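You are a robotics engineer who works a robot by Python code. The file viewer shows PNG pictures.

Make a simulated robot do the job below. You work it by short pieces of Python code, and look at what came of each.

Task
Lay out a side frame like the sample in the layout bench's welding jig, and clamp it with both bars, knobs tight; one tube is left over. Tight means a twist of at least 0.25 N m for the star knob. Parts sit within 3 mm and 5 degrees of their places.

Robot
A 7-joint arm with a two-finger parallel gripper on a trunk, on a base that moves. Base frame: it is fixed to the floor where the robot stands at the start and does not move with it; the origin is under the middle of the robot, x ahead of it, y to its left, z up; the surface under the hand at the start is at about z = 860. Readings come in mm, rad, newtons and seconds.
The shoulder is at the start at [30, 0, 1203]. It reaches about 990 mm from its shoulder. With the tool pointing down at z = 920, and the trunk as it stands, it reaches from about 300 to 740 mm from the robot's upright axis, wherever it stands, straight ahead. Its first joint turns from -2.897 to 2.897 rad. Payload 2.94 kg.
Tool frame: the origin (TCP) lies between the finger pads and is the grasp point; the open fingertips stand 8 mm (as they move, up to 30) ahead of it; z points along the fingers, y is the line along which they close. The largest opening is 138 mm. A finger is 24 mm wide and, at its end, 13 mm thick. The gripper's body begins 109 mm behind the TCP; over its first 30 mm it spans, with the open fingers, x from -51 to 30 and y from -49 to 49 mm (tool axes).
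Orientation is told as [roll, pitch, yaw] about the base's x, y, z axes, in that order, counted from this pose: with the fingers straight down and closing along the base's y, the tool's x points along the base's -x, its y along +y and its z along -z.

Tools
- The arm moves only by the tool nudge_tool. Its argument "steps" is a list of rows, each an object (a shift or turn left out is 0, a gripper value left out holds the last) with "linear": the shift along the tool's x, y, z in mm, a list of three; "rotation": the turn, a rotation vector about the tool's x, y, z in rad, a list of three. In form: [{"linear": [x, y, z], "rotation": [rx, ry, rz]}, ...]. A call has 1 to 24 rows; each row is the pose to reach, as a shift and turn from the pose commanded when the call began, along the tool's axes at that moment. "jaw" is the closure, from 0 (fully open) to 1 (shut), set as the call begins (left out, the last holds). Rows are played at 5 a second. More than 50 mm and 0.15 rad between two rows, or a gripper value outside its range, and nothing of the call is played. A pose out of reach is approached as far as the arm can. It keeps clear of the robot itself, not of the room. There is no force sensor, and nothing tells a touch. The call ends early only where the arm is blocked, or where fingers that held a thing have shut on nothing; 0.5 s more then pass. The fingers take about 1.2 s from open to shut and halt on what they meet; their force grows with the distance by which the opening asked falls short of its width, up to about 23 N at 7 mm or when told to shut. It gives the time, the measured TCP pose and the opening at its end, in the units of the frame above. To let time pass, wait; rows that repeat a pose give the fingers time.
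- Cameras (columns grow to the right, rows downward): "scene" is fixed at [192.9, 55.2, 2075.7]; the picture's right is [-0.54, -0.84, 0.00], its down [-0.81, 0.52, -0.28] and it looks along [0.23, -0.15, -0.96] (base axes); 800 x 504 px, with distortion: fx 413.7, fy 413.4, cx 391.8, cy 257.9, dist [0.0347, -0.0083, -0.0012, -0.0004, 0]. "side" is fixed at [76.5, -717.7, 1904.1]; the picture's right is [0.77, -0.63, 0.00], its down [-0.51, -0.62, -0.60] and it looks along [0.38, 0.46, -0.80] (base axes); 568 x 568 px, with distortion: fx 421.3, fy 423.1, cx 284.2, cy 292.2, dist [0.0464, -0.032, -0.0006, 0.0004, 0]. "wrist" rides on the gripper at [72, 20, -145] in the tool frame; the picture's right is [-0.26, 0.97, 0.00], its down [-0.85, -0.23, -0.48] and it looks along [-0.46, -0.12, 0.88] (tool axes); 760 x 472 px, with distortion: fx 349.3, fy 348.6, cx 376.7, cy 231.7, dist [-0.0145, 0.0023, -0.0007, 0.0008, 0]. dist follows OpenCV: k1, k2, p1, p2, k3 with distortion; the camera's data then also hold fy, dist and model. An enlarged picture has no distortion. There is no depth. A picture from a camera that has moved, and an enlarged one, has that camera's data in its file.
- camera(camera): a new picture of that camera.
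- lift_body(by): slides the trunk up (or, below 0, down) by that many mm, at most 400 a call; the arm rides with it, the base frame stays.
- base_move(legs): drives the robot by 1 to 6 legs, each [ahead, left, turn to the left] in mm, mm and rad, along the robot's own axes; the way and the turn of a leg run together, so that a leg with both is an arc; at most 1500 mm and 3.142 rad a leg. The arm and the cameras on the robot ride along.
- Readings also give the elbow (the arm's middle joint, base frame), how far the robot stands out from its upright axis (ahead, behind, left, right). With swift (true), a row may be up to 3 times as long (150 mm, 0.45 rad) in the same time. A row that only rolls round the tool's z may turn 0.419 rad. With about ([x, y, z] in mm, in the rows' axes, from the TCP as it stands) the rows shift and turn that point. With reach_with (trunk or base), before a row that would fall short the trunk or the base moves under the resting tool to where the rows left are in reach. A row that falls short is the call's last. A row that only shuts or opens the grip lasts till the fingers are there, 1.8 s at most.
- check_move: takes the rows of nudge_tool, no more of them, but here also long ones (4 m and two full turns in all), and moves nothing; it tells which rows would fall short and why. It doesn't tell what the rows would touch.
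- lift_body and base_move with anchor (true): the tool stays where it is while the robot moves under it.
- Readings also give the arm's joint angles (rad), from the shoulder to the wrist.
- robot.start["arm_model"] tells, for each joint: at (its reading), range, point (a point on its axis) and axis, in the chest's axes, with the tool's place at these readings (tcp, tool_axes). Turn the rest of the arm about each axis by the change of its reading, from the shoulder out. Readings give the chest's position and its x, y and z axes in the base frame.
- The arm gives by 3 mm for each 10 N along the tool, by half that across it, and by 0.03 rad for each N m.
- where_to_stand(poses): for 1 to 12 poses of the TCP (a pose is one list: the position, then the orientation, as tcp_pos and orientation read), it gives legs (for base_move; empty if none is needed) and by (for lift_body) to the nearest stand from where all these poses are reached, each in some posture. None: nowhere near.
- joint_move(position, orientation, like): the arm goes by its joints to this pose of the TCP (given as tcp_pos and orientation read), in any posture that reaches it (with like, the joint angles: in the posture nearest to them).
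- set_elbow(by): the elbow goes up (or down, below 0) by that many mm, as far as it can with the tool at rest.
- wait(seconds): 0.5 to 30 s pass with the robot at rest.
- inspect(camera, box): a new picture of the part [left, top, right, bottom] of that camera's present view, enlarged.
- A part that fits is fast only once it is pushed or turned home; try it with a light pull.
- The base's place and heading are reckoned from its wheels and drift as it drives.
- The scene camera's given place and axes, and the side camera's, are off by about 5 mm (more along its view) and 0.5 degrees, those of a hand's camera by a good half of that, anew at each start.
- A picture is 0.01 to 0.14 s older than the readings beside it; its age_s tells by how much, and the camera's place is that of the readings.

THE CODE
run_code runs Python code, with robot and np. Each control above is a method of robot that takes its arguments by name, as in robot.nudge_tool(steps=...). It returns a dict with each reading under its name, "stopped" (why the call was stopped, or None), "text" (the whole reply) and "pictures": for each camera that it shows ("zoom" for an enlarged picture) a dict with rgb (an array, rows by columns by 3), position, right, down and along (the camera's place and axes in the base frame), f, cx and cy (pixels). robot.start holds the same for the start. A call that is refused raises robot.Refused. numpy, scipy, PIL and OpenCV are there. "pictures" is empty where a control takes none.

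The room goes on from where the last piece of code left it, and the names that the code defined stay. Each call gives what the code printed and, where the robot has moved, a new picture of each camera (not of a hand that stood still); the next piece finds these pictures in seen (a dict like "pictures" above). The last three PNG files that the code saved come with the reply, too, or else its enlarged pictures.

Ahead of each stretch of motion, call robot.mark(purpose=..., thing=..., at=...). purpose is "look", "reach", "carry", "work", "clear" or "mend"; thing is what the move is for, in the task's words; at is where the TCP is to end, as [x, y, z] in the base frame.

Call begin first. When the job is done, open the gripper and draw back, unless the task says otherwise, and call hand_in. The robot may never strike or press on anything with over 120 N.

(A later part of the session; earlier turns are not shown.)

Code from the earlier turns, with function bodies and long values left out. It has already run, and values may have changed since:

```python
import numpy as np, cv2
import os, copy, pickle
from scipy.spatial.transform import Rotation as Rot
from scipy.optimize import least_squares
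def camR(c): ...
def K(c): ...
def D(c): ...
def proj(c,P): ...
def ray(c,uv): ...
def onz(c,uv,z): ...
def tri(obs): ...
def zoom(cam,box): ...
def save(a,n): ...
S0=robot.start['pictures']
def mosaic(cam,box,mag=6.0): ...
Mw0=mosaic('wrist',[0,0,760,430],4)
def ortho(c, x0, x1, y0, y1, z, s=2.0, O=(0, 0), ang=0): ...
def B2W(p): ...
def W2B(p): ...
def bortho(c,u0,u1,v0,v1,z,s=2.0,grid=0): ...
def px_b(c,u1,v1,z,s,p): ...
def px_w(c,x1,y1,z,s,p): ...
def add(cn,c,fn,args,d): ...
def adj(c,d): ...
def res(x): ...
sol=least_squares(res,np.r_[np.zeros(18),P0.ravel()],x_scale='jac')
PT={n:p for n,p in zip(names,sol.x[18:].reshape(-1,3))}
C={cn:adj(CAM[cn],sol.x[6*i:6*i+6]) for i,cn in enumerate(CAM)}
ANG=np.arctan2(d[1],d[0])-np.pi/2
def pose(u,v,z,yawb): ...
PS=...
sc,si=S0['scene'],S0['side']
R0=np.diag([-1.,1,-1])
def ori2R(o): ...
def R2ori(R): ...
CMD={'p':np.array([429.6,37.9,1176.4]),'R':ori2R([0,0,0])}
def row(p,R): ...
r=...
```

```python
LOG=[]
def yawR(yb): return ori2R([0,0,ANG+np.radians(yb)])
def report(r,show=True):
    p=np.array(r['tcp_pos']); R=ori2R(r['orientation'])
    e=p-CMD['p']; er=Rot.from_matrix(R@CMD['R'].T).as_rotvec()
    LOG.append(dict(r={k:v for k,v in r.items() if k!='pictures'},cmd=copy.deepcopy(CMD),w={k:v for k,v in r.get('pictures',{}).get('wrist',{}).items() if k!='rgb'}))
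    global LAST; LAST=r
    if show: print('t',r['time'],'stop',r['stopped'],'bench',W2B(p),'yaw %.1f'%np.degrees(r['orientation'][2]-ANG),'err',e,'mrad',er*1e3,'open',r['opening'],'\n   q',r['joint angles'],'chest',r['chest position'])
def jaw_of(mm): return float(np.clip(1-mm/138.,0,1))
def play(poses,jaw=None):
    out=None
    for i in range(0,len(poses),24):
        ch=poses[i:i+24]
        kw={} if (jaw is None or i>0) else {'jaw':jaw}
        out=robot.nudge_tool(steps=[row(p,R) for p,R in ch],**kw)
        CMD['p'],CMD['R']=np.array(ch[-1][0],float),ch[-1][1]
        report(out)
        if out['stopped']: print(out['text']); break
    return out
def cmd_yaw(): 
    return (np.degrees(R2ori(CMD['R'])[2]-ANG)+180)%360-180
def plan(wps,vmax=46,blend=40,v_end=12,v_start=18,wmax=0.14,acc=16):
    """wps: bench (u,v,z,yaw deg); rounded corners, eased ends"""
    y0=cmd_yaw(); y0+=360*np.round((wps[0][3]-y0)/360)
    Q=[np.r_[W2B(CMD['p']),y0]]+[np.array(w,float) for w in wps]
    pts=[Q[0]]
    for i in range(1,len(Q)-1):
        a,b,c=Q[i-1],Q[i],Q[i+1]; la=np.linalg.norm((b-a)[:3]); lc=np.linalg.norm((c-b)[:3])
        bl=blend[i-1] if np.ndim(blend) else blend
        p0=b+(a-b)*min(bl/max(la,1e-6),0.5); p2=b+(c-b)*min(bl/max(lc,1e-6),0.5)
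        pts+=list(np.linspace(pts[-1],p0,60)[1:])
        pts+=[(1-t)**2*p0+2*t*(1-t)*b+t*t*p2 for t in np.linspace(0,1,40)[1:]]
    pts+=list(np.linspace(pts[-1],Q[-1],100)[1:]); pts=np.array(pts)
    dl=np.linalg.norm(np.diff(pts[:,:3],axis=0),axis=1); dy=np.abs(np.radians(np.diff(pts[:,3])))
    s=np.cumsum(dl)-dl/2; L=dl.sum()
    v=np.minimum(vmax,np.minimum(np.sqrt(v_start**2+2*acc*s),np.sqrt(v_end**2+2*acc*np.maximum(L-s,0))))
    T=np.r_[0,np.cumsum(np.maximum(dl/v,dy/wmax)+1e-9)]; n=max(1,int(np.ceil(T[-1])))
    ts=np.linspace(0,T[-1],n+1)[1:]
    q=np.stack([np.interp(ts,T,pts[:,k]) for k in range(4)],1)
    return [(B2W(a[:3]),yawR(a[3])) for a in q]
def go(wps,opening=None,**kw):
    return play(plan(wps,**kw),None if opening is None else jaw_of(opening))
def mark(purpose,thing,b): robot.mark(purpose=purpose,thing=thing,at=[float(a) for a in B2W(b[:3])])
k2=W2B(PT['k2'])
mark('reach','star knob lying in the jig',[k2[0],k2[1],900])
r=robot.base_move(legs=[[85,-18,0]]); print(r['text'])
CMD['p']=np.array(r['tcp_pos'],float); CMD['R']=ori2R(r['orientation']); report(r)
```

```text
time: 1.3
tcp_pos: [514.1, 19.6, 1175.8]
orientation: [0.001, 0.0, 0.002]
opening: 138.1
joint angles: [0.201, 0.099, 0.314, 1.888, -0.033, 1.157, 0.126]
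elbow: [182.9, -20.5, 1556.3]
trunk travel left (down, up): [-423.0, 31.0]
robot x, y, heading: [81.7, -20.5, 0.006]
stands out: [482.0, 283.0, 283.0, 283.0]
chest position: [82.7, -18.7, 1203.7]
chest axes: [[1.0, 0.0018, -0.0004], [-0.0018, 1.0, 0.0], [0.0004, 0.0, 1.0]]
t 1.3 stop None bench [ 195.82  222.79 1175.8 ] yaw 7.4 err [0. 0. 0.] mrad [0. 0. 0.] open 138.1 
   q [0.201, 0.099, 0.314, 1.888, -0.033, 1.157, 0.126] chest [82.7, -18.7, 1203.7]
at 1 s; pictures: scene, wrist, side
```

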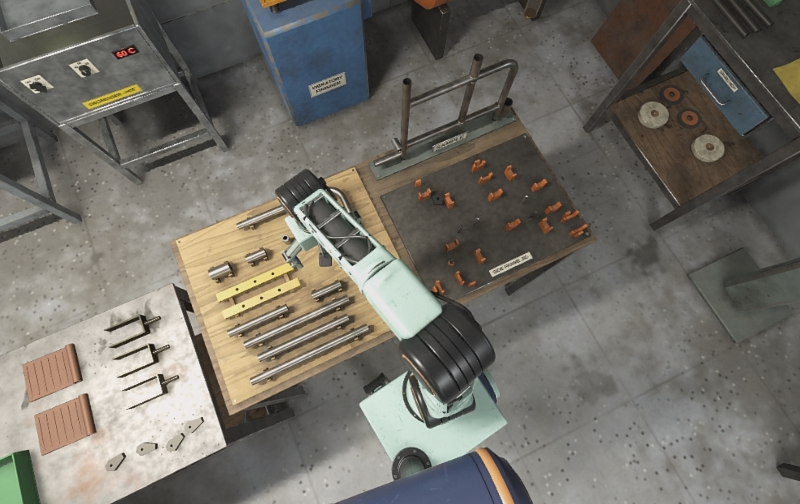

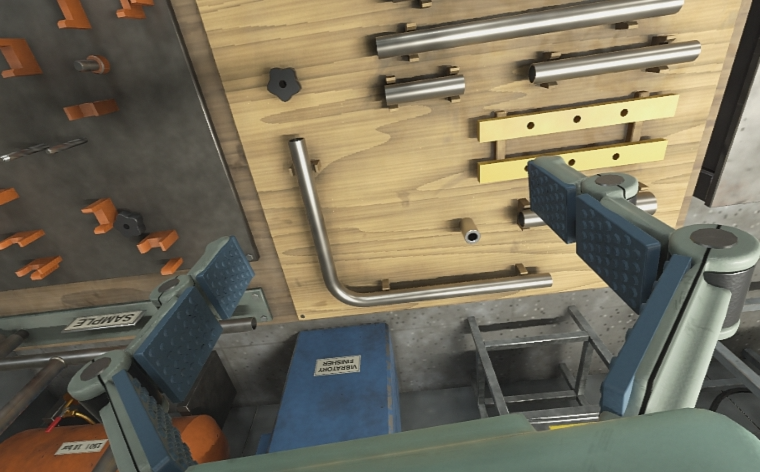

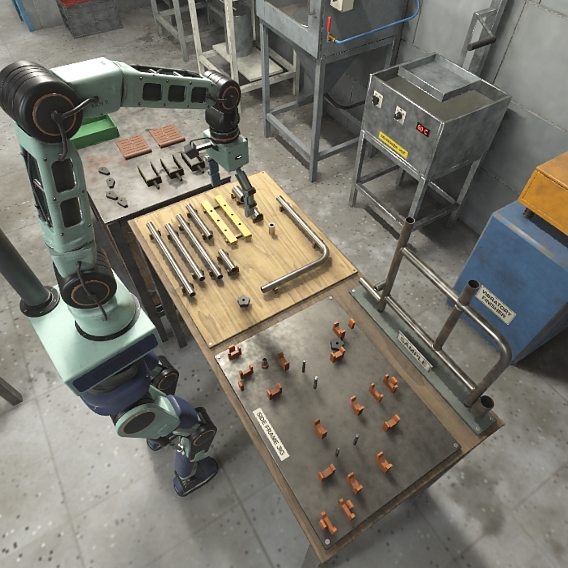

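```python
WV={}
def wshot(name,box=[0,0,760,430],mag=3):
    m=mosaic('wrist',box,mag); m['tcp']=np.array(LAST['tcp_pos']); m['ori']=np.array(LAST['orientation']); m['cmd']=copy.deepcopy(CMD); m['open']=LAST['opening']; m['q']=LAST['joint angles']
    WV[name]=m
    R=ori2R(m['ori']); print(name,'cam in tool',R.T@(m['position']-m['tcp']),(camR(m)@R).round(4).tolist())
    return m
wshot('w1')
r=go([(k2[0],k2[1],1040,60),(k2[0],k2[1],975,60)],opening=52,blend=60)
wshot('w2');
save(WV['w2']['rgb'],'o1.png')
```

```text
w1 cam in tool [  71.86   20.29 -145.08] [[-0.2617, 0.9652, 0.0003], [-0.8486, -0.2299, -0.4765], [-0.4599, -0.1249, 0.8792]]
t 4.2 stop None bench [ 291.76 -145.86  974.1 ] yaw 59.9 err [-0.66 -0.19 -0.9 ] mrad [-0.99  2.01 -1.79] open 51.9 
   q [0.761, 0.763, 0.168, 1.499, -0.147, 0.894, -1.466] chest [82.7, -18.7, 1203.7]
w2 cam in tool [  73.5    17.62 -143.84] [[-0.261, 0.9653, -0.0019], [-0.8473, -0.2301, -0.4787], [-0.4625, -0.1233, 0.878]]
at 4 s; pictures: scene, wrist, side
```

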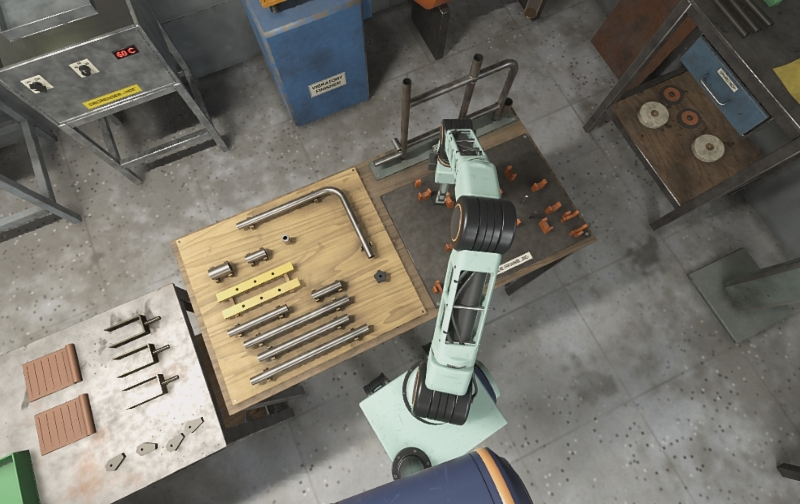

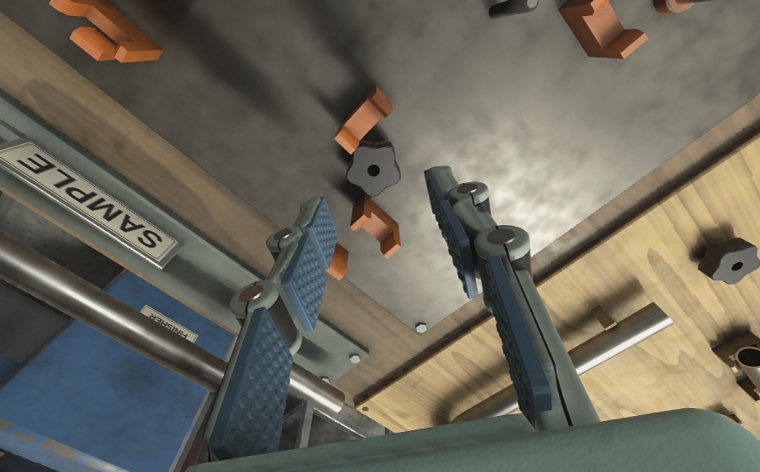

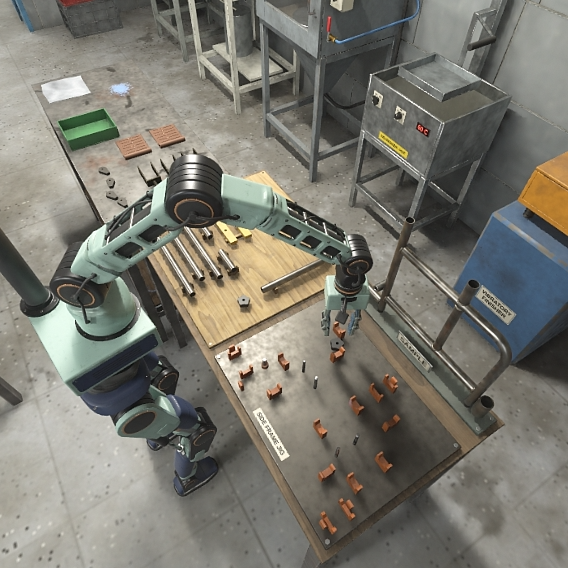

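```python
from scipy.ndimage import map_coordinates, gaussian_filter1d
def Rb(): return Rot.from_euler('z',ANG).as_matrix()
def tobench(c):
    o=dict(c); R=camR(c)@Rb(); o['right'],o['down'],o['along']=R; o['position']=W2B(c['position']); return o
# model in bench frame
PAR={'zt':905.,'zs':901.3,'hw':18.4,'tw':4.,'hl':7.,'hs':4.,'hw2':20.,'zb':866.2,'zbar':889.8,'zw':892.5}
RECT={}
def cradle(n,u,v,along,hl='hl',hw='hw',z='zt',tw='tw'):
    PAR[n+'u']=u;PAR[n+'v']=v
    for sg in (1,-1):
        def f(P,sg=sg):
            a,b=sorted([sg*P[hw],sg*(P[hw]-P[tw])]); U,V=P[n+'u'],P[n+'v']
            return (U-P[hl],U+P[hl],V+a,V+b,P[z]) if along=='u' else (U+a,U+b,V-P[hl],V+P[hl],P[z])
        RECT[n+'+-'[sg<0]]=f
def rect(n,u,v,hu,hv,z):
    PAR[n+'u']=u;PAR[n+'v']=v
    RECT[n]=lambda P:(P[n+'u']-P[hu],P[n+'u']+P[hu],P[n+'v']-P[hv],P[n+'v']+P[hv],P[z])
cradle('up1',322.7,-113.4,'u');cradle('up2',138.5,-113.4,'u')
cradle('tr1',273.1,-173.2,'v');cradle('tr2',273.3,-392.7,'v')
cradle('lr1',73.65,-173.2,'v');cradle('lr2',73.8,-402.8,'v')
cradle('st1',228.4,-312.9,'u');cradle('st2',118.7,-312.9,'u')
cradle('fr1',198.6,-452.6,'u');cradle('fr2',114,-452.6,'u')
cradle('so1',339,-312.9,'u','hs','hw2');cradle('so2',292.2,-312.9,'u','hs','hw2')
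cradle('ti1',38.7,-21.9,'v','hs');cradle('ti2',38.7,-87.6,'v','hs')
PAR.update(s8=8.,s2=2.5)
rect('Sup1',368.7,-113.4,'s2','s8','zs');rect('Sup2',7.7,-113.4,'s2','s8','zs');rect('Sti',38.7,-5.9,'s8','s2','zs');rect('Sso',350.9,-312.9,'s2','s8','zs')
PAR.update(zc=895.5)
rect('Sca1',80.2,-481.8,'s2','s8','zc');rect('Sca2',8,-481.8,'s2','s8','zc')
PAR.update(bw=12.5,bl=114.8)
rect('barF',284.1,458.7,'bw','bl','zbar');rect('barN',230.5,458.7,'bw','bl','zbar')
PAR.update(whl=5.,whw=18.3,wtw=2.7)
for n,u,v in [('a1',23.5,518.7),('a2',23.5,258),('b1',73.2,488),('b2',73.2,289.3),('c1',123,505.7),('c2',123,271.5),('d1',172.3,549.3),('d2',172.3,426.3),('e1',172.3,315.5),('e2',172.3,243.8)]:
    cradle(n,u,v,'v','whl','whw','zw','wtw')
CIRC={}
def circ(n,p,r,z):
    PAR[n+'u']=p[0];PAR[n+'v']=p[1]; CIRC[n]=lambda P:(P[n+'u'],P[n+'v'],P[r],P[z])
PAR.update(rd=3.9,rh=4.3,rk=4.2,zk1=887.8,zk2=889.9)
for n in ['dFL','dFR','dNL','dNR']: circ(n,W2B(PT[n]),'rd','zb')
circ('k1',W2B(PT['k1']),'rk','zk1');circ('k2',W2B(PT['k2']),'rk','zk2')
HEX={}
PAR.update(rx=5.3,zx=871.6)
for n in ['bFL','bFR','bNL','bNR']:
    p=W2B(PT[n]);PAR[n+'u']=p[0];PAR[n+'v']=p[1]; HEX[n]=(lambda n:lambda P:(P[n+'u'],P[n+'v'],P['rx'],P['zx']))(n)
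NS={}
def samples(P):
    pts=[];tan=[];nm=[]
    for n,f in RECT.items():
        u0,u1,v0,v1,z=f(P); c=np.array([[u0,v0,z],[u1,v0,z],[u1,v1,z],[u0,v1,z]])
        for i in range(4):
            a,b=c[i],c[(i+1)%4]; L=np.linalg.norm(b-a)
            k=NS.setdefault((n,i),int(np.clip(round(L/4),1,8)))
            for t in (np.arange(k)+1)/(k+1): pts.append(a+t*(b-a));tan.append((b-a)/L);nm.append(n)
    for n,f in CIRC.items():
        u,v,r,z=f(P)
        for a in np.arange(10)*np.pi/5: pts.append([u+r*np.cos(a),v+r*np.sin(a),z]);tan.append([-np.sin(a),np.cos(a),0]);nm.append(n)
    for n,f in HEX.items():
        u,v,r,z=f(P)
        for a in np.arange(6)*np.pi/3+np.pi/6: pts.append([u+r*.866*np.cos(a),v+r*.866*np.sin(a),z]);tan.append([-np.sin(a),np.cos(a),0]);nm.append(n)
    return np.array(pts),np.array(tan),np.array(nm)
def findedges(c,pts,tan,rng=1.5,thr=12):
    uv=proj(c,pts); t=proj(c,pts+tan*0.5)-proj(c,pts-tan*0.5); t/=np.linalg.norm(t,axis=1,keepdims=True); n=np.c_[-t[:,1],t[:,0]]
    dep=(pts-c['position'])@camR(c)[2]; sc=c['f']/np.maximum(dep,1)
    H,W=c['rgb'].shape[:2]
    m=rng*sc+4
    ok=(dep>50)&(uv[:,0]>m)&(uv[:,0]<W-m)&(uv[:,1]>m)&(uv[:,1]<H-m)
    s=np.arange(-rng-.6,rng+.601,0.05); a=np.linspace(-.7,.7,5)
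    X=uv[:,None,None,:]+sc[:,None,None,None]*(s[None,:,None,None]*n[:,None,None,:]+a[None,None,:,None]*t[:,None,None,:])
    prof=np.stack([map_coordinates(c['rgb'][...,k],[X[...,1],X[...,0]],order=1,output=np.float32).mean(2) for k in range(3)],-1)
    g=np.linalg.norm(gaussian_filter1d(prof,4,axis=1,order=1),axis=2)/0.05
    g2=g*np.exp(-0.5*(s/(rng*0.9))**2); g2[:,np.abs(s)>rng]=0
    pk=np.zeros_like(g,bool); pk[:,1:-1]=(g[:,1:-1]>=g[:,2:])&(g[:,1:-1]>=g[:,:-2]); g2*=pk
    i=g2.argmax(1); st=g[np.arange(len(i)),i]
    ok&=(g2.max(1)>0)&(st>thr)
    return dict(ok=ok,q=uv+(s[i]*sc)[:,None]*n,n=n,sc=sc,st=st)
def eres(c,pts,E):
    k=E['ok']; return ((proj(c,pts[k])-E['q'][k])*E['n'][k]).sum(1)/E['sc'][k]
GONE=set()
def coarse(c,pts,tan,R=7):
    # shift search on oriented gradients
    im=cv2.GaussianBlur(c['rgb'].astype(np.float32),(0,0),1.5); gx=cv2.Sobel(im,-1,1,0); gy=cv2.Sobel(im,-1,0,1); H,W=im.shape[:2]
    t=proj(c,pts+tan*0.5)-proj(c,pts-tan*0.5); t/=np.linalg.norm(t,axis=1,keepdims=True); n=np.c_[-t[:,1],t[:,0]]
    uv=proj(c,pts); k=((pts-c['position'])@camR(c)[2]>50)&(uv[:,0]>20)&(uv[:,0]<W-20)&(uv[:,1]>20)&(uv[:,1]<H-20)
    g=np.arange(-R,R+.1,0.7); S=np.stack(np.meshgrid(g,g,np.arange(-5,5.1,1.)),-1).reshape(-1,3)
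    uv=proj(c,pts[k][None]-S[:,None]); x=np.clip(np.round(uv[...,0]).astype(int),0,W-1); y=np.clip(np.round(uv[...,1]).astype(int),0,H-1)
    sc=np.minimum(np.linalg.norm(gx[y,x]*n[k][None,:,0:1]+gy[y,x]*n[k][None,:,1:2],axis=2),120).mean(1)
    o=dict(c); o['position']=c['position']+S[sc.argmax()]; return o
def localize(c,docoarse=True,prior=(3,0.006),verbose=True):
    pts,tan,nm=samples(PAR); k=~np.isin(nm,list(GONE)); pts,tan=pts[k],tan[k]
    c0=coarse(c,pts,tan) if docoarse else c; d=np.zeros(6)
    for rng,fs in [(2,.5),(1.3,.25),(0.8,.15),(0.6,.12)]:
        E=findedges(adj(c0,d),pts,tan,rng)
        def f(d):
            r=eres(adj(c0,d),pts,E)/fs
            return np.r_[np.sign(r)*np.sqrt(np.log1p(r*r)),d[:3]/prior[0],d[3:]/prior[1]]
        d=least_squares(f,d,x_scale=[1,1,1,.003,.003,.003]).x
    o=adj(c0,d); r=eres(o,pts,E)
    if verbose: print('loc n',len(r),'inl',(abs(r)<.25).sum(),'med %.2f'%np.median(abs(r)),'dpos',o['position']-c['position'],'drot',Rot.from_matrix(camR(o).T@camR(c)).as_rotvec()*1e3)
    return o
def overlay(c,extra=[],model=True):
    im=c['rgb'].copy()
    L=[]
    if model:
        for n,f in RECT.items():
            if n in GONE: continue
            u0,u1,v0,v1,z=f(PAR); L.append(np.array([[u0,v0,z],[u1,v0,z],[u1,v1,z],[u0,v1,z],[u0,v0,z]]))
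        for n,f in list(CIRC.items())+list(HEX.items()):
            if n in GONE: continue
            u,v,r,z=f(PAR); a=np.linspace(0,2*np.pi,7 if n in HEX else 25); L.append(np.c_[u+r*np.cos(a),v+r*np.sin(a),a*0+z])
    for col,LL in (((0,255,0),L),((255,0,255),extra)):
        for l in LL:
            l=np.asarray(l,float)
            if (((l-c['position'])@camR(c)[2])>30).all(): cv2.polylines(im,[np.round(proj(c,l)*16).astype(np.int32)],False,col,1,cv2.LINE_AA,4)
    return im
CB={k:localize(tobench(C[k]),False) for k in C}
for k in ['w1','w2']: CB[k]=localize(tobench(adj(WV[k],sol.x[12:18])))
save(overlay(CB['w2']),'o1.png'); save(overlay(CB['w1']),'o2.png')
```

```text
loc n 539 inl 446 med 0.10 dpos [-1.76  0.53 -1.13] drot [-0.63 -1.44  0.04]
loc n 543 inl 433 med 0.09 dpos [ 1.42 -0.02  2.29] drot [-0.5   1.89 -0.15]
loc n 343 inl 246 med 0.14 dpos [-0.36  0.11  0.31] drot [ 0.35 -0.43 -0.17]
loc n 257 inl 216 med 0.10 dpos [-1.87 -1.01 -1.1 ] drot [-0.12 -0.4   0.33]
loc n 119 inl 110 med 0.05 dpos [-1.47  3.86  1.03] drot [-2.04  1.71  1.07]
at 4 s; pictures: none, as the robot has not moved
```

```python
from scipy.sparse import lil_matrix
VG={k:set() for k in CB}
def bundle(views,iters=2):
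    keys=list(PAR); 
    for it in range(iters):
        pts,tan,nm=samples(PAR); Es={}
        for v in views:
            Es[v]=findedges(CB[v],pts,tan,0.7); Es[v]['ok']&=~np.isin(nm,list(VG[v]))
        x0=np.array([PAR[k] for k in keys])
        Jp=np.stack([(samples({**PAR,k:PAR[k]+1e-3})[0]-pts)/1e-3 for k in keys],-1)
        ix={k:i for i,k in enumerate(keys)}; nk=len(keys); x=np.zeros(nk+6*len(views))
        for gn in range(8):
            P=pts+Jp@x[:nk]; A=[];b=[]
            for j,v in enumerate(views):
                d=x[nk+6*j:nk+6*j+6]; c=adj(CB[v],d); E=Es[v]; r=eres(c,P,E); J=np.zeros((len(r),len(x)))
                G=np.stack([(eres(c,P+np.eye(3)[i]*1e-3,E)-r)/1e-3 for i in range(3)],1)
                J[:,:nk]=np.einsum('ni,nik->nk',G,Jp[E['ok']])
                for i in range(6):
                    h=1e-3 if i<3 else 1e-6; J[:,nk+6*j+i]=(eres(adj(CB[v],d+np.eye(6)[i]*h),P,E)-r)/h
                sg=0.12; w=1/np.sqrt(1+(r/sg)**2)/sg; A.append(J*w[:,None]); b.append(r*w)
            pr=np.r_[np.full(nk,1/1.5),np.tile([1/5,1/5,1/5,100,100,100],len(views))]; A.append(np.diag(pr)); b.append(pr*x)
            def lin(co,val,s):
                a=np.zeros(len(x))
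                for k,cf in co.items(): a[ix[k]]=cf
                A.append(a[None]/s); b.append([(a[:nk]@(x0+x[:nk])-val)/s])
            lin({'up1v':.5,'up2v':.5,'fr1v':-.5,'fr2v':-.5},340,.01); lin({'up1v':1,'up2v':1},-226.8,.01); lin({'lr1u':1,'tr1u':1},347,.01); lin({'lr2u':1,'tr2u':1},347,.01); lin({'zt':1},905,.01)
            x-=np.linalg.lstsq(np.vstack(A),np.concatenate(b),rcond=None)[0]
        for k in keys: PAR[k]+=x[ix[k]]
        for j,v in enumerate(views): CB[v]=adj(CB[v],x[nk+6*j:nk+6*j+6])
        P=samples(PAR)[0]; print({v:round(float(np.median(abs(eres(CB[v],P,Es[v])))),3) for v in views})
bundle(list(CB),3)
print({k:round(float(v),2) for k,v in PAR.items()})
WV['w0']=Mw0
for k in ['w0','w1','w2']:
    c=tobench(WV[k]); print(k,CB[k]['position']-c['position'],Rot.from_matrix(camR(CB[k]).T@camR(c)).as_rotvec()*1e3)
N=[0]
def show(im):
    N[0]+=1; save(im,'v%03d.png'%N[0])
show(overlay(CB['w2']))
f1=zoom('wrist',[265,170,365,340]); f2=zoom('wrist',[400,150,510,310]); show(f1['rgb']); show(f2['rgb'])
```

```text
{'sc': 0.033, 'si': 0.031, 'w0': 0.036, 'w1': 0.036, 'w2': 0.023}
{'sc': 0.039, 'si': 0.032, 'w0': 0.029, 'w1': 0.042, 'w2': 0.012}
{'sc': 0.035, 'si': 0.029, 'w0': 0.02, 'w1': 0.029, 'w2': 0.01}
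{'zt': 905.0, 'zs': 901.0, 'hw': 18.54, 'tw': 4.09, 'hl': 7.05, 'hs': 4.04, 'hw2': 20.05, 'zb': 866.13, 'zbar': 890.09, 'zw': 890.09, 'up1u': 323.46, 'up1v': -113.41, 'up2u': 138.52, 'up2v': -113.39, 'tr1u': 273.46, 'tr1v': -173.38, 'tr2u': 273.48, 'tr2v': -393.42, 'lr1u': 73.54, 'lr1v': -173.35, 'lr2u': 73.52, 'lr2v': -403.43, 'st1u': 228.5, 'st1v': -313.4, 'st2u': 118.54, 'st2v': -313.45, 'fr1u': 198.5, 'fr1v': -453.4, 'fr2u': 113.53, 'fr2v': -453.4, 'so1u': 339.45, 'so1v': -313.41, 'so2u': 292.46, 'so2v': -313.41, 'ti1u': 38.57, 'ti1v': -21.39, 'ti2u': 38.54, 'ti2v': -87.36, 's8': 8.06, 's2': 2.56, 'Sup1u': 369.75, 'Sup1v': -113.45, 'Sup2u': 7.26, 'Sup2v': -113.35, 'Stiu': 38.55, 'Stiv': -5.41, 'Ssou': 351.41, 'Ssov': -313.41, 'zc': 896.03, 'Sca1u': 79.83, 'Sca1v': -482.25, 'Sca2u': 7.2, 'Sca2v': -482.3, 'bw': 12.55, 'bl': 115.96, 'barFu': 285.46, 'barFv': 461.27, 'barNu': 231.54, 'barNv': 461.3, 'whl': 5.05, 'whw': 18.52, 'wtw': 3.09, 'a1u': 23.7, 'a1v': 522.92, 'a2u': 23.62, 'a2v': 259.93, 'b1u': 73.65, 'b1v': 491.31, 'b2u': 73.6, 'b2v': 291.5, 'c1u': 123.59, 'c1v': 509.31, 'c2u': 123.58, 'c2v': 273.51, 'd1u': 173.57, 'd1v': 553.23, 'd2u': 173.56, 'd2v': 429.36, 'e1u': 173.56, 'e1v': 317.68, 'e2u': 173.54, 'e2v': 245.28, 'rd': 3.91, 'rh': 4.3, 'rk': 4.27, 'zk1': 887.99, 'zk2': 889.99, 'dFLu': 508.34, 'dFLv': 631.08, 'dFRu': 508.38, 'dFRv': 51.44, 'dNLu': -1.35, 'dNLv': 631.2, 'dNRu': -1.41, 'dNRv': 51.59, 'k1u': 144.53, 'k1v': 121.36, 'k2u': 293.1, 'k2v': -145.45, 'rx': 5.67, 'zx': 871.75, 'bFLu': 377.26, 'bFLv': 0.76, 'bFRu': 377.34, 'bFRv': -512.3, 'bNLu': -0.63, 'bNLv': 0.79, 'bNRu': -0.79, 'bNRv': -512.15}
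w0 [-1.66  1.5   2.3 ] [ 1.19  0.95 -3.77]
w1 [-2.26  0.64  0.83] [ 0.15  1.93 -3.82]
w2 [-2.27  2.4   1.95] [-1.16  2.33 -2.89]
at 4 s; pictures: v002.png, v003.png
```

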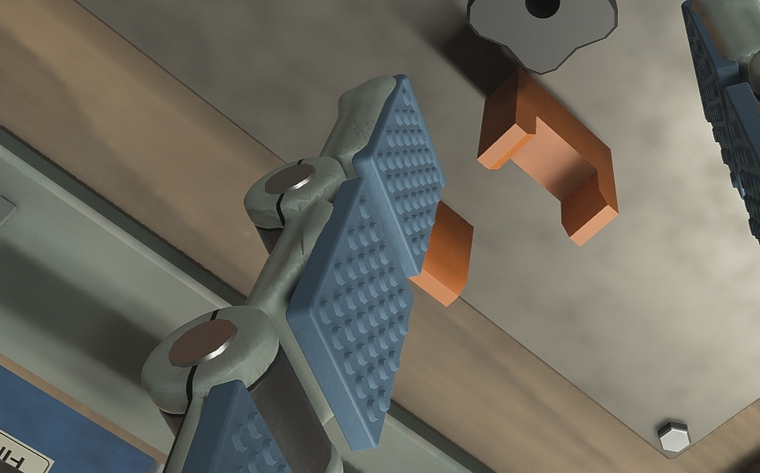

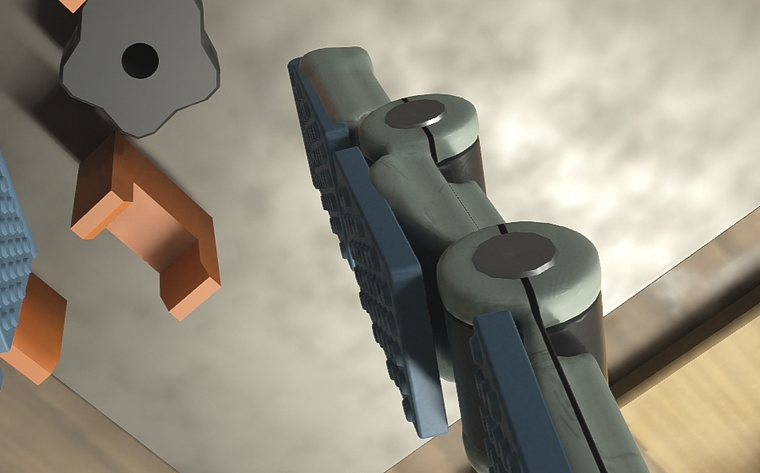

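```python
HE0=dict(position=np.array([72.1,19.5,-144.6]),right=np.array([-0.2615,0.9652,0]),down=np.array([-0.8484,-0.2299,-0.4769]),along=np.array([-0.4603,-0.1247,0.8790]))
HE=dict(HE0)
def intool(c,he=None):
    o=dict(c); o.update(HE if he is None else he); return o
def plane(c,org,ax,ay,xr,yr,s=8,grid=10):
    xs=np.arange(xr[0],xr[1],1/s); ys=np.arange(yr[0],yr[1],1/s)
    P=np.array(org,float)+xs[None,:,None]*np.array(ax,float)+ys[:,None,None]*np.array(ay,float)
    uv=proj(c,P).astype(np.float32); im=cv2.remap(c['rgb'],uv[...,0],uv[...,1],cv2.INTER_CUBIC)
    if grid:
        ov=im.copy()
        gx=np.arange(np.ceil(xr[0]/grid)*grid,xr[1],grid); gy=np.arange(np.ceil(yr[0]/grid)*grid,yr[1],grid)
        for x in gx: X=int(round((x-xr[0])*s)); cv2.line(ov,(X,0),(X,9999),(0,255,255),1)
        for y in gy: Y=int(round((y-yr[0])*s)); cv2.line(ov,(0,Y),(9999,Y),(0,255,255),1)
        im=cv2.addWeighted(im,.75,ov,.25,0)
        for x in gx: cv2.putText(im,'%g'%x,(int((x-xr[0])*s)+2,12),0,.4,(255,255,0),1)
        for y in gy: cv2.putText(im,'%g'%y,(2,int((y-yr[0])*s)-2),0,.4,(255,255,0),1)
    return im
a=[plane(intool(WV['w1']),[0,y,0],[1,0,0],[0,0,1],(-22,22),(-70,40)) for y in (-69,69)]+[plane(intool(f1),[0,-26,0],[1,0,0],[0,0,1],(-22,22),(-70,40))]
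show(np.hstack(a))
show(plane(intool(Mw0),[12,0,0],[0,1,0],[0,0,1],(-105,105),(-90,40),7))
show(plane(intool(WV['w2']),[12,0,0],[0,1,0],[0,0,1],(-60,60),(-70,40),10))
```

```text
at 4 s; pictures: v004.png, v005.png, v006.png
```

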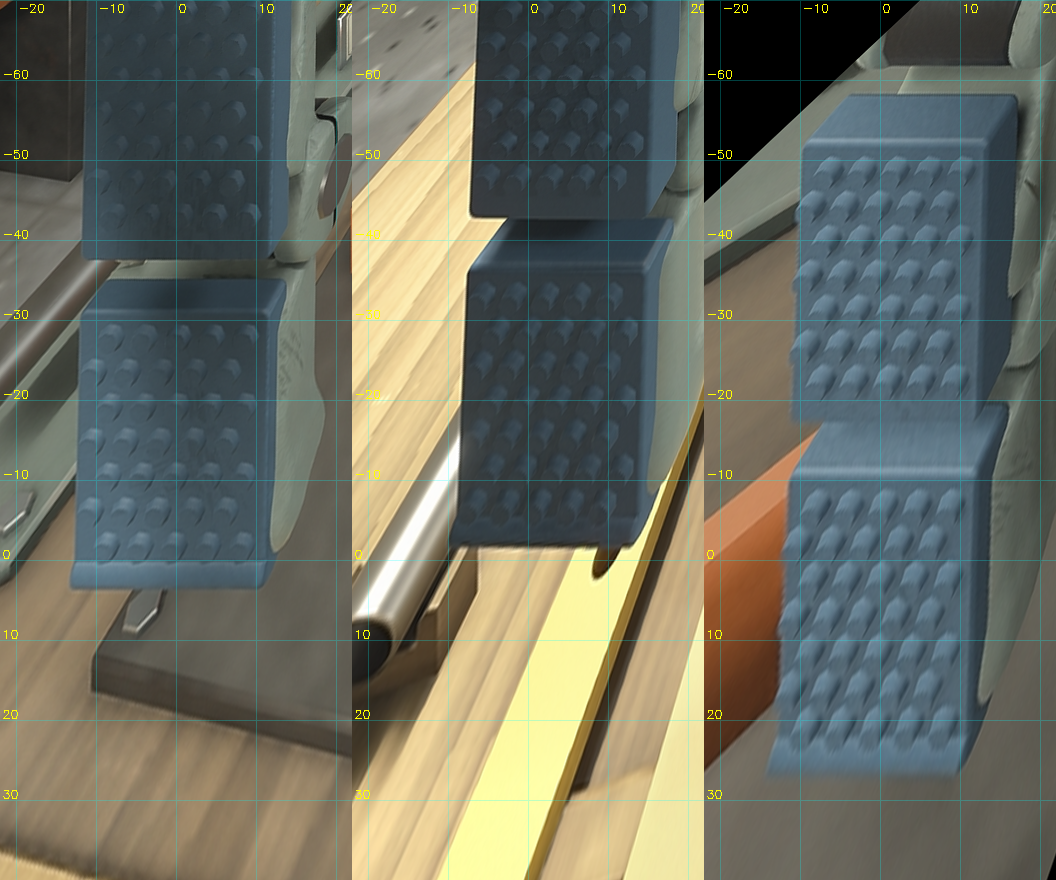

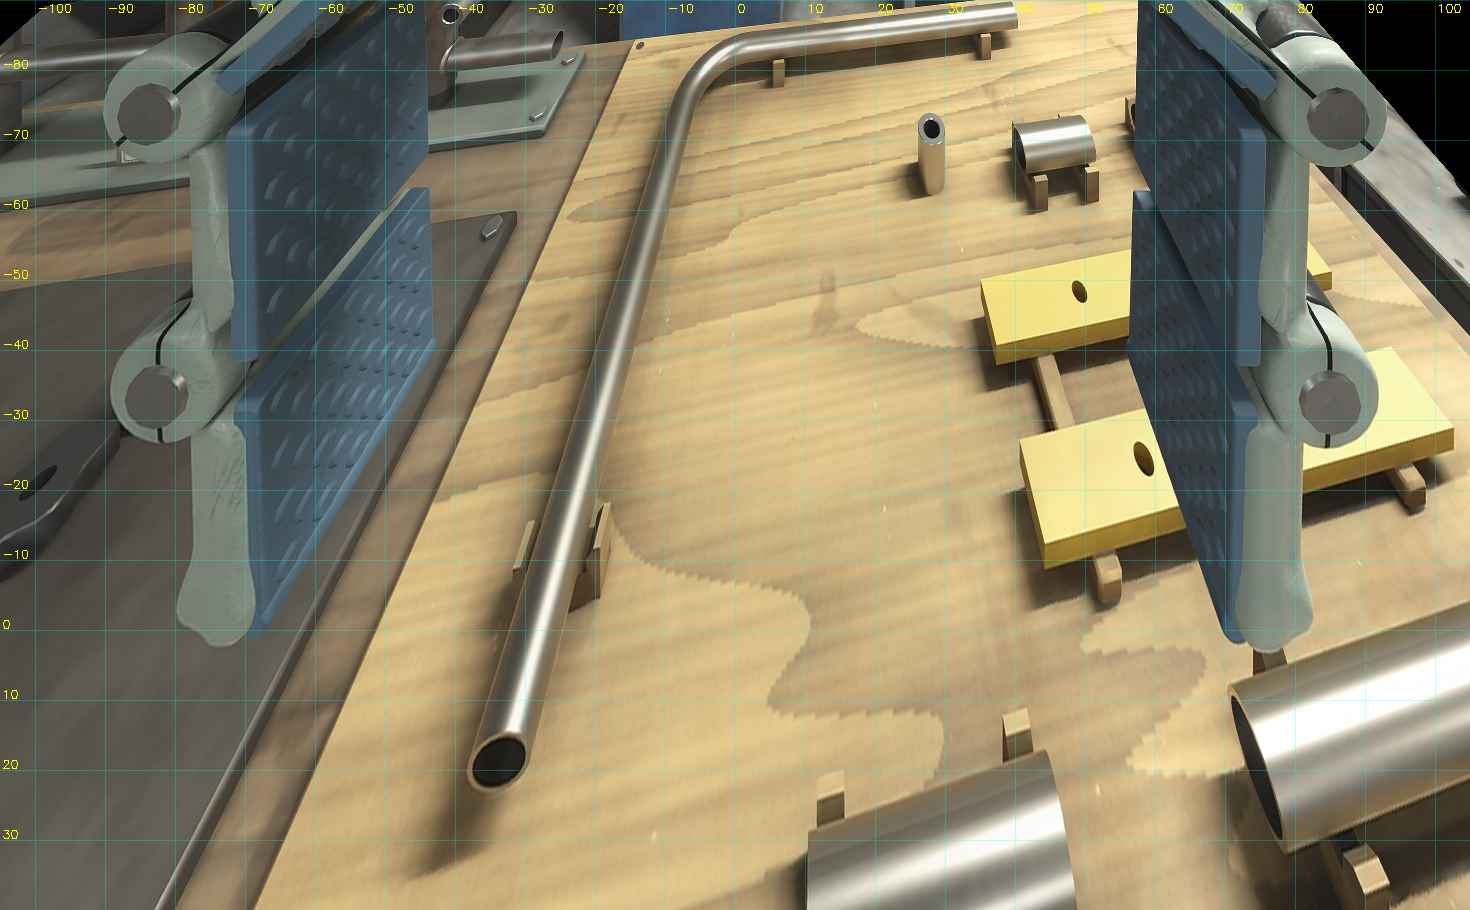

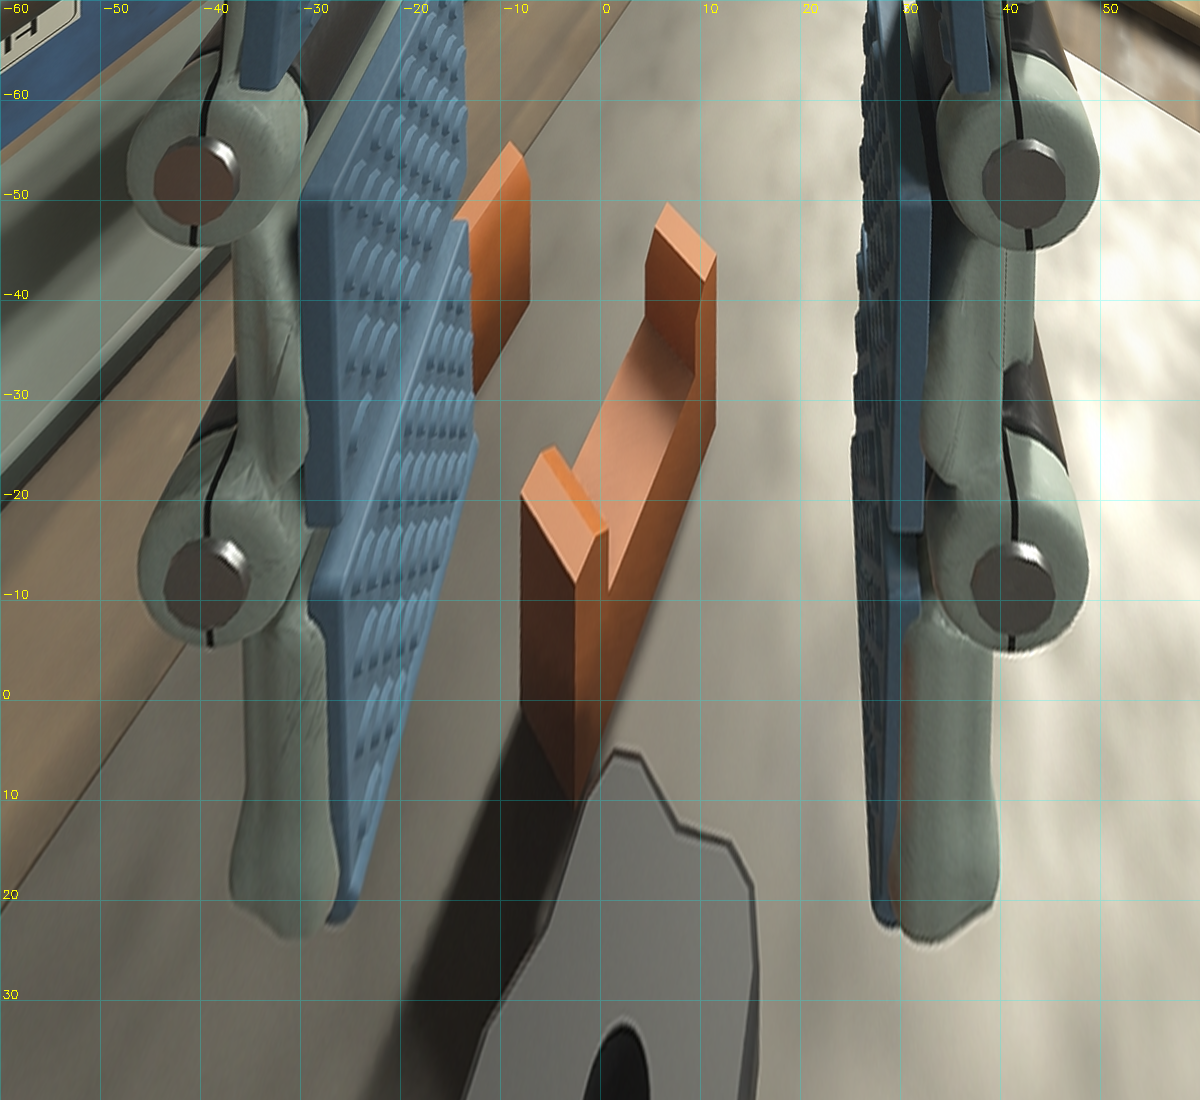

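```python
def plray(y0,z0,s,p):
    P=np.array([12,y0+p[0]/s,z0+p[1]/s]); X=camR(HE0)@(P-HE0['position']); return X[:2]/X[2]
CAPS=[(plray(-105,-90,7,(146.5,116)),plray(-105,-90,7,(1337,120))),(plray(-105,-90,7,(154,399)),plray(-105,-90,7,(1328.5,403))),
      (plray(-60,-70,10,(193.5,184)),plray(-60,-70,10,(1023.5,186))),(plray(-60,-70,10,(204,591)),plray(-60,-70,10,(1013,594.5)))]
WV['w0'].update(tcp=np.array(robot.start['tcp_pos']),ori=np.array(robot.start['orientation']))
def toolpose(c,he=None):
    he=HE if he is None else he
    R=camR(c).T@camR(he); return c['position']-R@he['position'],R
def handeye(verbose=True):
    global HE,XB
    vs=[v for v in WV if v in CB]
    def f(x):
        he=adj(HE0,x[:6]); r=list(x[:6]/np.array([1.7,1.7,2.5,.003,.003,.003])); Rx=Rot.from_rotvec(x[9:12]).as_matrix()
        r+=list(x[6:12]/np.array([5,5,5,.0005,.0005,.01]))
        for v in vs:
            w=WV[v]; p,R=toolpose(CB[v],he); p=Rx@(p-[200,0,900])+[200,0,900]+x[6:9]; R=Rx@R; k=1.5 if v=='w0' else 1
            r+=list((p-W2B(w['tcp']))/0.5/k)+list(Rot.from_matrix(R@(Rb().T@ori2R(w['ori'])).T).as_rotvec()/0.002/k)
            c=tobench(w); r+=list((p+R@HE0['position']-c['position'])/1.2/k)+list(Rot.from_matrix(R@camR(HE0).T@camR(c)).as_rotvec()/0.002/k)
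        for i,(a,b) in enumerate(CAPS):
            for sg,m in ((-1,a),(1,b)):
                X=camR(he)@(np.array([x[12],sg*x[13+2*i],x[14+2*i]])-he['position']); r+=list((X[:2]/X[2]-m)*X[2]/0.12)
        r.append((x[12]-13)/3)
        return np.array(r)
    s=least_squares(f,np.r_[np.zeros(12),13,85,-73,84,-33,41,-51,40,-11],x_scale='jac')
    HE=adj(HE0,s.x[:6]); XB=s.x[6:12]
    if verbose:
        print('cost',s.cost,len(s.fun),'HE',HE['position'],s.x[3:6]*1e3,'XB',XB[:3],XB[3:]*1e3,'sd',np.sqrt(np.diag(np.linalg.inv(s.jac.T@s.jac)))[[0,1,2,6,7,8]])
        for v in vs[-6:]:
            p,R=toolpose(CB[v]); w=WV[v]
            print(' ',v,'true',p,R2ori(R)*[1e3,1e3,57.296],'meas-true',W2B(w['tcp'])-p,'cmd-true',(W2B(w['cmd']['p'])-p) if 'cmd' in w else '')
handeye()
def top(c,u,v,z,hu=30,hv=30,s=10,grid=10):
    return plane(c,[u,v,z],[0,-1,0],[-1,0,0],(-hv,hv),(-hu,hu),s,grid)
show(np.hstack([top(CB['w2'],PAR['k2u'],PAR['k2v'],890),top(CB['w1'],PAR['k1u'],PAR['k1v'],888)]))
show(zoom('wrist',[680,225,760,295])['rgb'])
```

```text
cost 6.748341001645703 65 HE [  72.54   18.56 -144.86] [-1.7  -0.04 -1.53] XB [ 1.87 -1.77 -1.01] [ 0.09 -0.05  1.98] sd [0.62 1.08 1.85 0.66 0.61 2.06]
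  w1 true [ 193.87  224.87 1176.8 ] [0.01 0.92 7.21] meas-true [ 1.95 -2.08 -1.  ] cmd-true [ 1.95 -2.08 -1.  ]
  w2 true [ 289.81 -144.48  975.12] [ 2.57  0.28 59.84] meas-true [ 1.95 -1.38 -1.02] cmd-true [ 2.58 -1.11 -0.12]
  w0 true [ 109.18  231.65 1177.01] [-0.17  0.4   7.09] meas-true [ 0.21 -1.4  -0.71] cmd-true
at 4 s; pictures: v007.png, v008.png
```

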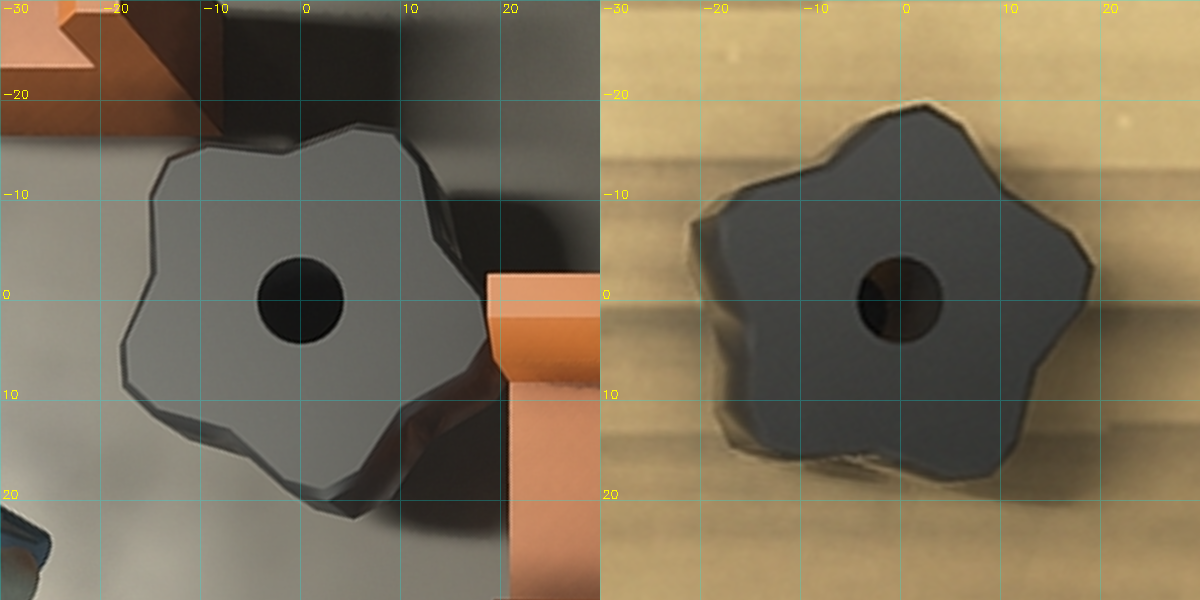

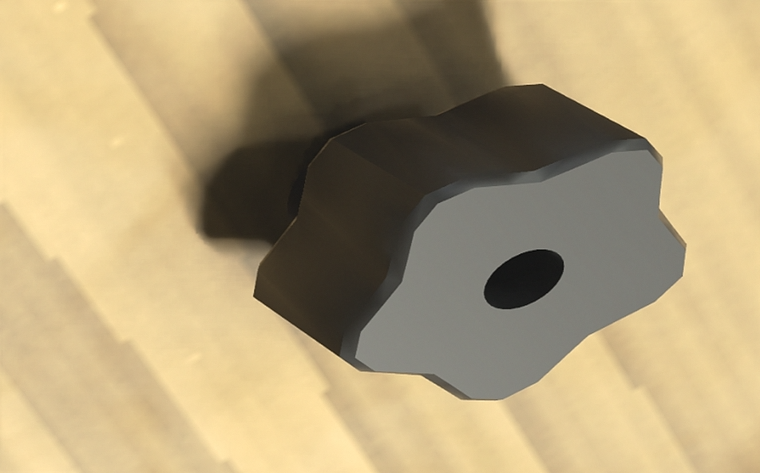

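```python
OFF=np.array([2.58,-1.11,-0.1,0.16])
def gt(wps,opening=None,**kw): return go([np.array(w,float)+OFF for w in wps],opening,**kw)
def grip(mm=0):
    return play([(CMD['p'],CMD['R'])],jaw_of(mm))
def look(name,box=[0,0,760,430],mag=3,upd=True):
    global OFF
    m=mosaic('wrist',box,mag); m['tcp']=np.array(LAST['tcp_pos']); m['ori']=np.array(LAST['orientation']); m['cmd']=copy.deepcopy(CMD); m['open']=LAST['opening']; m['q']=LAST['joint angles']
    WV[name]=m
    Rx=Rot.from_rotvec(XB[3:]).as_matrix(); p=Rx.T@(W2B(m['tcp'])-XB[:3]-[200,0,900])+[200,0,900]; R=Rx.T@Rb().T@ori2R(m['ori'])
    c=dict(m); c['position']=p+R@HE['position']; c['right'],c['down'],c['along']=camR(HE)@R.T
    CB[name]=localize(c,False); VG[name]=set(GONE)
    p,R=toolpose(CB[name]); o=R2ori(R); off=np.r_[W2B(CMD['p'])-p,(cmd_yaw()-np.degrees(o[2])+180)%360-180]
    print(name,'true',p,'tilt mrad',np.cross([0,0,-1],R[:,2])[:2]*1e3,'yaw %.2f'%np.degrees(o[2]),'cmd-true',off,'meas-true',W2B(m['tcp'])-p)
    if upd: OFF=off
    return CB[name]
K2=np.array([PAR['k2u']+1.2,PAR['k2v']-0.6])
gt([(*K2,935,65),(*K2,903,65)],v_end=8)
grip(0)
GONE.add('k2')
c=look('w3')
show(top(c,PAR['k2u'],PAR['k2v'],890,40,40))
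```

```text
t 5.2 stop None bench [ 296.85 -147.03  903.6 ] yaw 64.9 err [-0.02  0.13  0.7 ] mrad [ 3.29  1.47 -3.84] open 51.9 
   q [0.759, 0.899, 0.169, 1.482, -0.187, 0.782, -1.525] chest [82.7, -18.7, 1203.7]
t 6.3 stop None bench [ 296.76 -147.14  903.9 ] yaw 64.9 err [-0.12  0.03  1.  ] mrad [ 3.29  1.47 -3.84] open 36.5 
   q [0.759, 0.897, 0.168, 1.484, -0.188, 0.78, -1.525] chest [82.8, -18.7, 1203.7]
loc n 54 inl 51 med 0.01 dpos [-0.36  0.51 -0.85] drot [-2.24  0.73  1.36]
w3 true [ 294.06 -145.3   903.9 ] tilt mrad [0.75 2.65] yaw 64.90 cmd-true [ 2.82 -1.86 -1.    0.26] meas-true [ 2.7  -1.84 -0.  ]
at 6 s; pictures: scene, wrist, side, v009.png
```

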